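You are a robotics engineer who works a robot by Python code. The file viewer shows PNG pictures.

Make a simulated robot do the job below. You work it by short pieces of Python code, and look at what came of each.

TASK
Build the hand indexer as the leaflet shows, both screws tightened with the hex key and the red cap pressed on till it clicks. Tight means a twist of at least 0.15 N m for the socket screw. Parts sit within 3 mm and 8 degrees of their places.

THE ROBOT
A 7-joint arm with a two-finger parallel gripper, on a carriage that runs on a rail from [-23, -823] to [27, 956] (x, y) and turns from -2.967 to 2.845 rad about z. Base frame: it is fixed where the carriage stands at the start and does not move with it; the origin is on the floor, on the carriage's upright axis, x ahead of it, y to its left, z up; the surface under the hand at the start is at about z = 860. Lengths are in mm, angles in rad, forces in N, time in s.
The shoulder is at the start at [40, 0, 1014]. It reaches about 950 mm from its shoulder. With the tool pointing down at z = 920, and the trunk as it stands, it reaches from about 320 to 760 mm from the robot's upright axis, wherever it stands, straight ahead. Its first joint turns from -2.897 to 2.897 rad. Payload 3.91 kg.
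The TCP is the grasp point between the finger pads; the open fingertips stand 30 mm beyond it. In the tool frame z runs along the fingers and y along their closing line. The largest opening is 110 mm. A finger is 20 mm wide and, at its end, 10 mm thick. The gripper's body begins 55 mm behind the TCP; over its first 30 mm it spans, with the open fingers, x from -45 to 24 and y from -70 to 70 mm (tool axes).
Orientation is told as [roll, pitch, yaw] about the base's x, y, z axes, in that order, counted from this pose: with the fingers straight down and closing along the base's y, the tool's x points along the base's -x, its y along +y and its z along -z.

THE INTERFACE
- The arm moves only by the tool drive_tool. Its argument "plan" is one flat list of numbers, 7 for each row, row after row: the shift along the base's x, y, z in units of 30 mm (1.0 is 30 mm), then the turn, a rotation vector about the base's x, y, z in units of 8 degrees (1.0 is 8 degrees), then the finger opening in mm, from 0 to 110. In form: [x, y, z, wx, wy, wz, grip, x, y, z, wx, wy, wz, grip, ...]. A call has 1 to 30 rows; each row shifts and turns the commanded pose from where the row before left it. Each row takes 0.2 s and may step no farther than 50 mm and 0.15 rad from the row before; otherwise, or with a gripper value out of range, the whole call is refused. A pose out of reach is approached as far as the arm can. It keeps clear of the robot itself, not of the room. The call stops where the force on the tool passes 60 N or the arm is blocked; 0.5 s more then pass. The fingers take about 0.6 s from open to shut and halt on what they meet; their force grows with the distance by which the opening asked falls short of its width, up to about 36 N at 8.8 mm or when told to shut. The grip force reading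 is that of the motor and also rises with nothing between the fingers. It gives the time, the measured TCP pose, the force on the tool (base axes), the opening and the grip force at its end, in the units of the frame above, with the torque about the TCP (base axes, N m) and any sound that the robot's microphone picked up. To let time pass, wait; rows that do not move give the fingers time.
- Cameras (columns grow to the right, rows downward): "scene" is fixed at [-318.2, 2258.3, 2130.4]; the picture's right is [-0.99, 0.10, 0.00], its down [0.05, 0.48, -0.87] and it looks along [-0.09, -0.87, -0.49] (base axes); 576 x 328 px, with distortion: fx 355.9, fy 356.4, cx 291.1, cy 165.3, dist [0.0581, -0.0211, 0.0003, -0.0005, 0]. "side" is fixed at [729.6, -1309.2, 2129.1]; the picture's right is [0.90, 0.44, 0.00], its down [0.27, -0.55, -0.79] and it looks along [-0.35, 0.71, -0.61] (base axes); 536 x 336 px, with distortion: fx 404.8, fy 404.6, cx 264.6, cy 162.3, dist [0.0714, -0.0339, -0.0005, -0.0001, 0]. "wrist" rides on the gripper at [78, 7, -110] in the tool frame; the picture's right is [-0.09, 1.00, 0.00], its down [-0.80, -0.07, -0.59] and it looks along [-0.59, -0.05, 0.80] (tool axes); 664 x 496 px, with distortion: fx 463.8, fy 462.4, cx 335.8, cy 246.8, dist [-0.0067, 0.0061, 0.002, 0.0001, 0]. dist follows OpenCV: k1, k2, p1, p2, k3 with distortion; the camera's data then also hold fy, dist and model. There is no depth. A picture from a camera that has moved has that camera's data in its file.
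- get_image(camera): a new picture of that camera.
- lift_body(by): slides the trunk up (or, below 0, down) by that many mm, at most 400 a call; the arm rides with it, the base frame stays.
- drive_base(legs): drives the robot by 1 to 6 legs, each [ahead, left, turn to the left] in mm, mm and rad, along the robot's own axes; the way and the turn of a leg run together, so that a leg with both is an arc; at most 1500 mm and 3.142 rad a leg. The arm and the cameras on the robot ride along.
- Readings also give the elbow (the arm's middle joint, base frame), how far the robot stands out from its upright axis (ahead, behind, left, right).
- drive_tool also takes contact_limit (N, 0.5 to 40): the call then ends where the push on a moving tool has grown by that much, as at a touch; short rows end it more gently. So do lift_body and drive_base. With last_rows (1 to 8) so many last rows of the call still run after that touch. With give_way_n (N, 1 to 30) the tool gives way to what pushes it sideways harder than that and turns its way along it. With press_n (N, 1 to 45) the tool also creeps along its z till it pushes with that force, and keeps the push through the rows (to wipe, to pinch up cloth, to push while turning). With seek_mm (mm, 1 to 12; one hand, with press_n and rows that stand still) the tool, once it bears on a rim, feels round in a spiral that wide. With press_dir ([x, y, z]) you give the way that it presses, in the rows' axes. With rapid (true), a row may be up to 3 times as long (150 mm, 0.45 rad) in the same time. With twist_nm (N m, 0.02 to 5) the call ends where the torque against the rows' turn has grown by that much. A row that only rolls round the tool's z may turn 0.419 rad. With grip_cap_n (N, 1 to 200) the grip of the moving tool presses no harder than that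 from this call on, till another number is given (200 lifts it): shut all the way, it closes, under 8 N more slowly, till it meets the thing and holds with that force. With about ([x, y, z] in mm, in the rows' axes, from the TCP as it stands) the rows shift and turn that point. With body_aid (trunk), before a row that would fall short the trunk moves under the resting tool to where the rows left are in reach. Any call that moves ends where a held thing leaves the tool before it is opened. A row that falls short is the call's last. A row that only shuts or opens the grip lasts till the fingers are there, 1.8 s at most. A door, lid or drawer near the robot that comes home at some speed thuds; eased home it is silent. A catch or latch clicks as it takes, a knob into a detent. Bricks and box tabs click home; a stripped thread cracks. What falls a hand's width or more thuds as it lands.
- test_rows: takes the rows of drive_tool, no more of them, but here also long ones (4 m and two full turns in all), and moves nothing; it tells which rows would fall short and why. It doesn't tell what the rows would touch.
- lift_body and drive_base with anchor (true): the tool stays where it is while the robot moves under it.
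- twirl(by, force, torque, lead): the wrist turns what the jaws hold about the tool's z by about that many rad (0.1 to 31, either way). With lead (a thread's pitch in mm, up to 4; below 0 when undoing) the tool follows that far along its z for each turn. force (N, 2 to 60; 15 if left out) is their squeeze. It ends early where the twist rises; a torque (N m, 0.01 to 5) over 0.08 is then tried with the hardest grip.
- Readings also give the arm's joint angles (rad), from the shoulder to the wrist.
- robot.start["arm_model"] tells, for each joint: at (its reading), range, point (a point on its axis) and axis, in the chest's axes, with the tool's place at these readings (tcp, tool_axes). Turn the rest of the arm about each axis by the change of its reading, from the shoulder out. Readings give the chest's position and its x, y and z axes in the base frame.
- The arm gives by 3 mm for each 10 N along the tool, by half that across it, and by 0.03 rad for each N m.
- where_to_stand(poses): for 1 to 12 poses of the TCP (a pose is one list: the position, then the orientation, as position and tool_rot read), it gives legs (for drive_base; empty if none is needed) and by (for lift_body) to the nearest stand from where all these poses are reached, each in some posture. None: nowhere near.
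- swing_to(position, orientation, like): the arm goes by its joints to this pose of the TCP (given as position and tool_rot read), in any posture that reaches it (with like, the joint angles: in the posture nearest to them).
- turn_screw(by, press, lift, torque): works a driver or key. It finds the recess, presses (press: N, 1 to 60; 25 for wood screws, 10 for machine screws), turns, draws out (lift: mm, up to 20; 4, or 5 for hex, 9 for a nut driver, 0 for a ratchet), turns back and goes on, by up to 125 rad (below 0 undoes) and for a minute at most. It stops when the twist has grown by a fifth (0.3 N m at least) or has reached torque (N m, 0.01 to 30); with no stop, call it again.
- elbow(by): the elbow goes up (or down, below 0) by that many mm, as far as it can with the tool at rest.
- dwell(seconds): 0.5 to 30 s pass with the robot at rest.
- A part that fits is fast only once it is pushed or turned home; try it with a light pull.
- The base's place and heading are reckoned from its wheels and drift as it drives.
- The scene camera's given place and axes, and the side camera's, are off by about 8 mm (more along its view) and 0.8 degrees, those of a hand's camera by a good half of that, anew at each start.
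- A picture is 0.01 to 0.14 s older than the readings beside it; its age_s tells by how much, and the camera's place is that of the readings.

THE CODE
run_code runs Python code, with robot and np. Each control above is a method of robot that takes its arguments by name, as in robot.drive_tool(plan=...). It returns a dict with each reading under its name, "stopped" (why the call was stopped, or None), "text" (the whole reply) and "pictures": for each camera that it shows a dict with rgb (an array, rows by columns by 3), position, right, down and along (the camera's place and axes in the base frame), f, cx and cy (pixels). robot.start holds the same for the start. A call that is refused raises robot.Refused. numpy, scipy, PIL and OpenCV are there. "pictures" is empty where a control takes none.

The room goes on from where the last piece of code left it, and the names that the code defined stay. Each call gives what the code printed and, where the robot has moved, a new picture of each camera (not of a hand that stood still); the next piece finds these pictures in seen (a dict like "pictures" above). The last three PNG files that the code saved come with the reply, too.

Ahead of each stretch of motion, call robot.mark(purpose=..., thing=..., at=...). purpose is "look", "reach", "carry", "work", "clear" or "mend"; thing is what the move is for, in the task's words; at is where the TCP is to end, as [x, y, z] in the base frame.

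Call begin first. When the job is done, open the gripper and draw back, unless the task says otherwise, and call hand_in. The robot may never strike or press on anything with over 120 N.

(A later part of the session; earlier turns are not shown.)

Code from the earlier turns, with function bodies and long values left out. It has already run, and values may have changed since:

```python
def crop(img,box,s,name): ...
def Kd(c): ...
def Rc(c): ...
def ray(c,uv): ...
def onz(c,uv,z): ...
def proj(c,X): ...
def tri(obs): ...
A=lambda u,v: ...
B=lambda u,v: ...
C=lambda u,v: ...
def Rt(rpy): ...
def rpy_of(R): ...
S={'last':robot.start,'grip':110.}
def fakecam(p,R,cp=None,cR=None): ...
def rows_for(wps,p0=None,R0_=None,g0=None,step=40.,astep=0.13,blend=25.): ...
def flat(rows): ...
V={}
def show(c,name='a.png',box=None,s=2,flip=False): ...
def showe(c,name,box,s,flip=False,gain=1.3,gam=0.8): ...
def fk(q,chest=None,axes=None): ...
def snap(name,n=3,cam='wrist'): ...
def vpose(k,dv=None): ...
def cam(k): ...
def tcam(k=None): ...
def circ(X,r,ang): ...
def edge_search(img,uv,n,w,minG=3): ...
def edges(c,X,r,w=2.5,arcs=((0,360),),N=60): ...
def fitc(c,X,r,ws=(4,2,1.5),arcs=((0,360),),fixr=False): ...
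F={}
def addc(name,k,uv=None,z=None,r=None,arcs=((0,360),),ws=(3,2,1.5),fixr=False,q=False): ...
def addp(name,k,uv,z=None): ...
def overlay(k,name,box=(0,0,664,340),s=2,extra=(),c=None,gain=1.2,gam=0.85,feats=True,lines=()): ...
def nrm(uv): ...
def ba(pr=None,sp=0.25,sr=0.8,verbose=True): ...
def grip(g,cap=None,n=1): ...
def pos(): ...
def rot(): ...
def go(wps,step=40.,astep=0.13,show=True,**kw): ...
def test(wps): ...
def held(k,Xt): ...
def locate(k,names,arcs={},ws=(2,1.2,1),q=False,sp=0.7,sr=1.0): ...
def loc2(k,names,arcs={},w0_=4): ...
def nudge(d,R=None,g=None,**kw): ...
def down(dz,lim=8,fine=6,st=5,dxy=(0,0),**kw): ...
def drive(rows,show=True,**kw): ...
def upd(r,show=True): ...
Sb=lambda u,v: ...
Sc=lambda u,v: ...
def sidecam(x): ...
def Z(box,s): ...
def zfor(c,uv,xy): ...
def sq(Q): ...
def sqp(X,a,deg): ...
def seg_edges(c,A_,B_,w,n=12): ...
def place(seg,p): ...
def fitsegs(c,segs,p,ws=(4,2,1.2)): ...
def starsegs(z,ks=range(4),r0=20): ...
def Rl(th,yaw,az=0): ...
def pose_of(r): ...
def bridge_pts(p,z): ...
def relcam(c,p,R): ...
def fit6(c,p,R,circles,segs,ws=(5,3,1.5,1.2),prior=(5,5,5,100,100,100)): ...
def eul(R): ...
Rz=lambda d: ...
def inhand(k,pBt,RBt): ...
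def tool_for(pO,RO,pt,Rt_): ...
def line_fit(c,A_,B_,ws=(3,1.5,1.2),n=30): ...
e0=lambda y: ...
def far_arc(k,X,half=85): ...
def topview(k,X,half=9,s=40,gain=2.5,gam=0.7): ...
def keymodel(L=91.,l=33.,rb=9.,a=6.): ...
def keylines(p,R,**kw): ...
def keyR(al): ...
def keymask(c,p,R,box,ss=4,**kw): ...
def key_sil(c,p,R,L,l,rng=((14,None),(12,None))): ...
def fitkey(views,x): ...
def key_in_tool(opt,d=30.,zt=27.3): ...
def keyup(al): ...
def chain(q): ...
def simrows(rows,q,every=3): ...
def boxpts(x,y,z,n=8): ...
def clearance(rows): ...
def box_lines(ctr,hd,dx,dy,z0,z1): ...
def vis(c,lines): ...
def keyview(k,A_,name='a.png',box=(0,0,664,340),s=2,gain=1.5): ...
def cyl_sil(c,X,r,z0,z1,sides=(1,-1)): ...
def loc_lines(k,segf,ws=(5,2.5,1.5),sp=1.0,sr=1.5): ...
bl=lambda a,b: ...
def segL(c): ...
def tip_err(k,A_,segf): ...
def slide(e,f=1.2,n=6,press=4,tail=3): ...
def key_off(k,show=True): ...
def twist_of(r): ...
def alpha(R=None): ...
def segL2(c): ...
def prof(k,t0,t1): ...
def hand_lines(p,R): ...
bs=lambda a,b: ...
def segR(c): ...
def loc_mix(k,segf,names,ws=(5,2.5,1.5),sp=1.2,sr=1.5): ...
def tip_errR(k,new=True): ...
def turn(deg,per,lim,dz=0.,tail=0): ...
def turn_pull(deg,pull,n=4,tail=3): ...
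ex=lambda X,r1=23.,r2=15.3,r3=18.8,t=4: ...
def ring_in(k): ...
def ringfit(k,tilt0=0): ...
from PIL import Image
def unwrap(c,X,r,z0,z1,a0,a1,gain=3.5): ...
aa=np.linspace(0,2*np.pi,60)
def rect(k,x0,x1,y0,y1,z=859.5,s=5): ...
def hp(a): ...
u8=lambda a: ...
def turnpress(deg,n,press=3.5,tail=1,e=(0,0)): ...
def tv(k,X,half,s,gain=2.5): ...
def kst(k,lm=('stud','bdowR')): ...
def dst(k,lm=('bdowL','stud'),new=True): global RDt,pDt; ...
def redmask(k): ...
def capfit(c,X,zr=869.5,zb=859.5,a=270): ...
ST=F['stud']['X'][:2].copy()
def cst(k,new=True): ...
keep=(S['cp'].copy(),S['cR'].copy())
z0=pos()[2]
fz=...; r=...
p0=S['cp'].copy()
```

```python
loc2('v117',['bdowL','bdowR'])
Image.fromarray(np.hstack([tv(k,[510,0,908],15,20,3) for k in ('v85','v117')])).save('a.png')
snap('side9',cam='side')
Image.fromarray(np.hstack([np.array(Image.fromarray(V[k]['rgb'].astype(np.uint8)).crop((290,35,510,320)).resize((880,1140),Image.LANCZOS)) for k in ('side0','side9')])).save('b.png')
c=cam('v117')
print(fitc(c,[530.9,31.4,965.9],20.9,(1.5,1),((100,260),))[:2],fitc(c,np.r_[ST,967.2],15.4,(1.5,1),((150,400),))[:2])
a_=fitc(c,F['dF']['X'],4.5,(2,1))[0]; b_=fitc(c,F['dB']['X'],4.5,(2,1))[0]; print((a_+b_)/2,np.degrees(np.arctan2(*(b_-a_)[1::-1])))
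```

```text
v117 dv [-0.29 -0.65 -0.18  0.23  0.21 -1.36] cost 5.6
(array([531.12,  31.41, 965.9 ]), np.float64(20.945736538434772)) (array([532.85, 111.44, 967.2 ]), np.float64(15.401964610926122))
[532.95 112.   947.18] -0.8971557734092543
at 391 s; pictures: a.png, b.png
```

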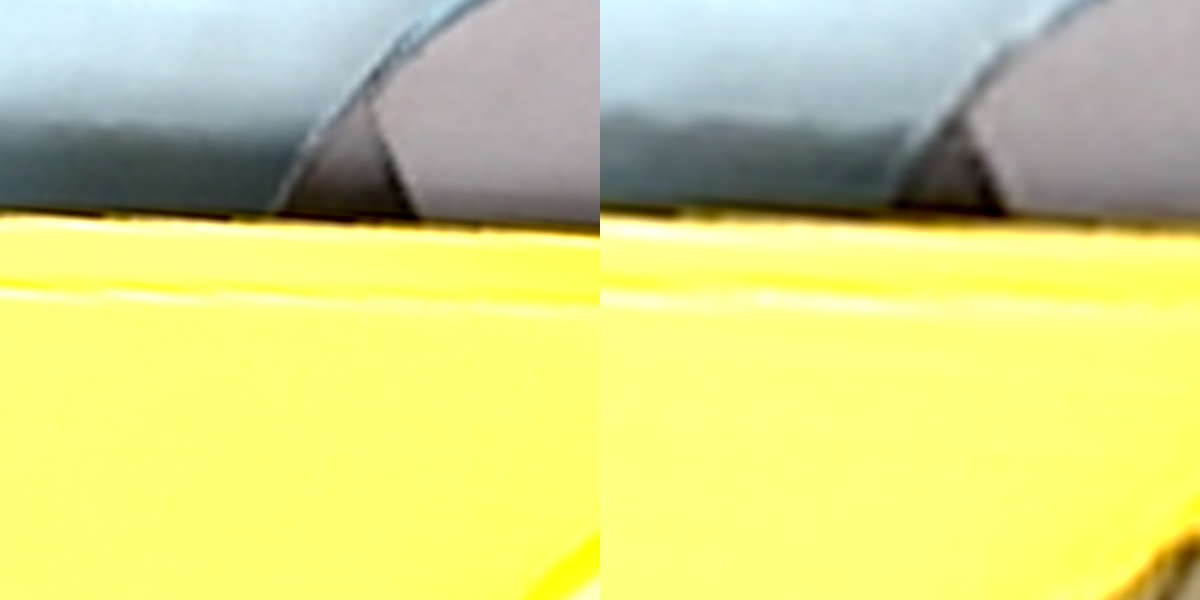

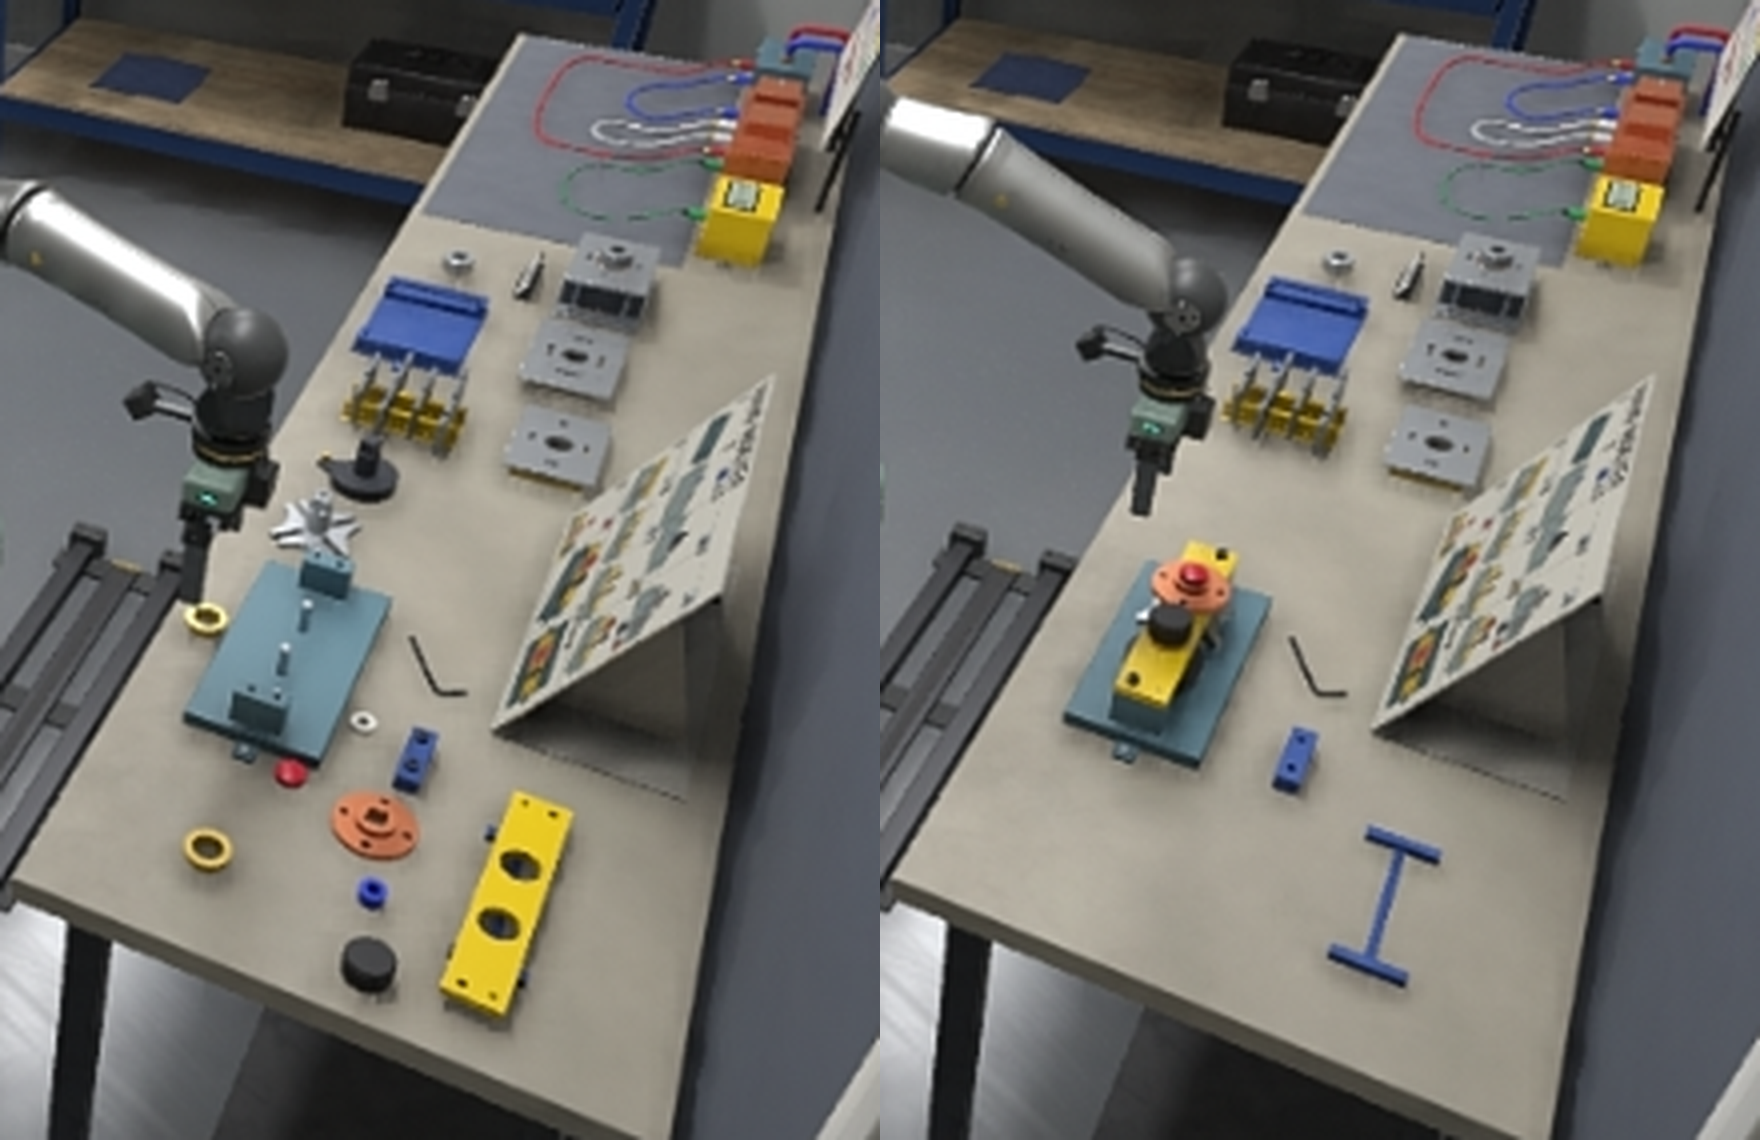

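Request:
hand_in()

```text
Handed in.
```

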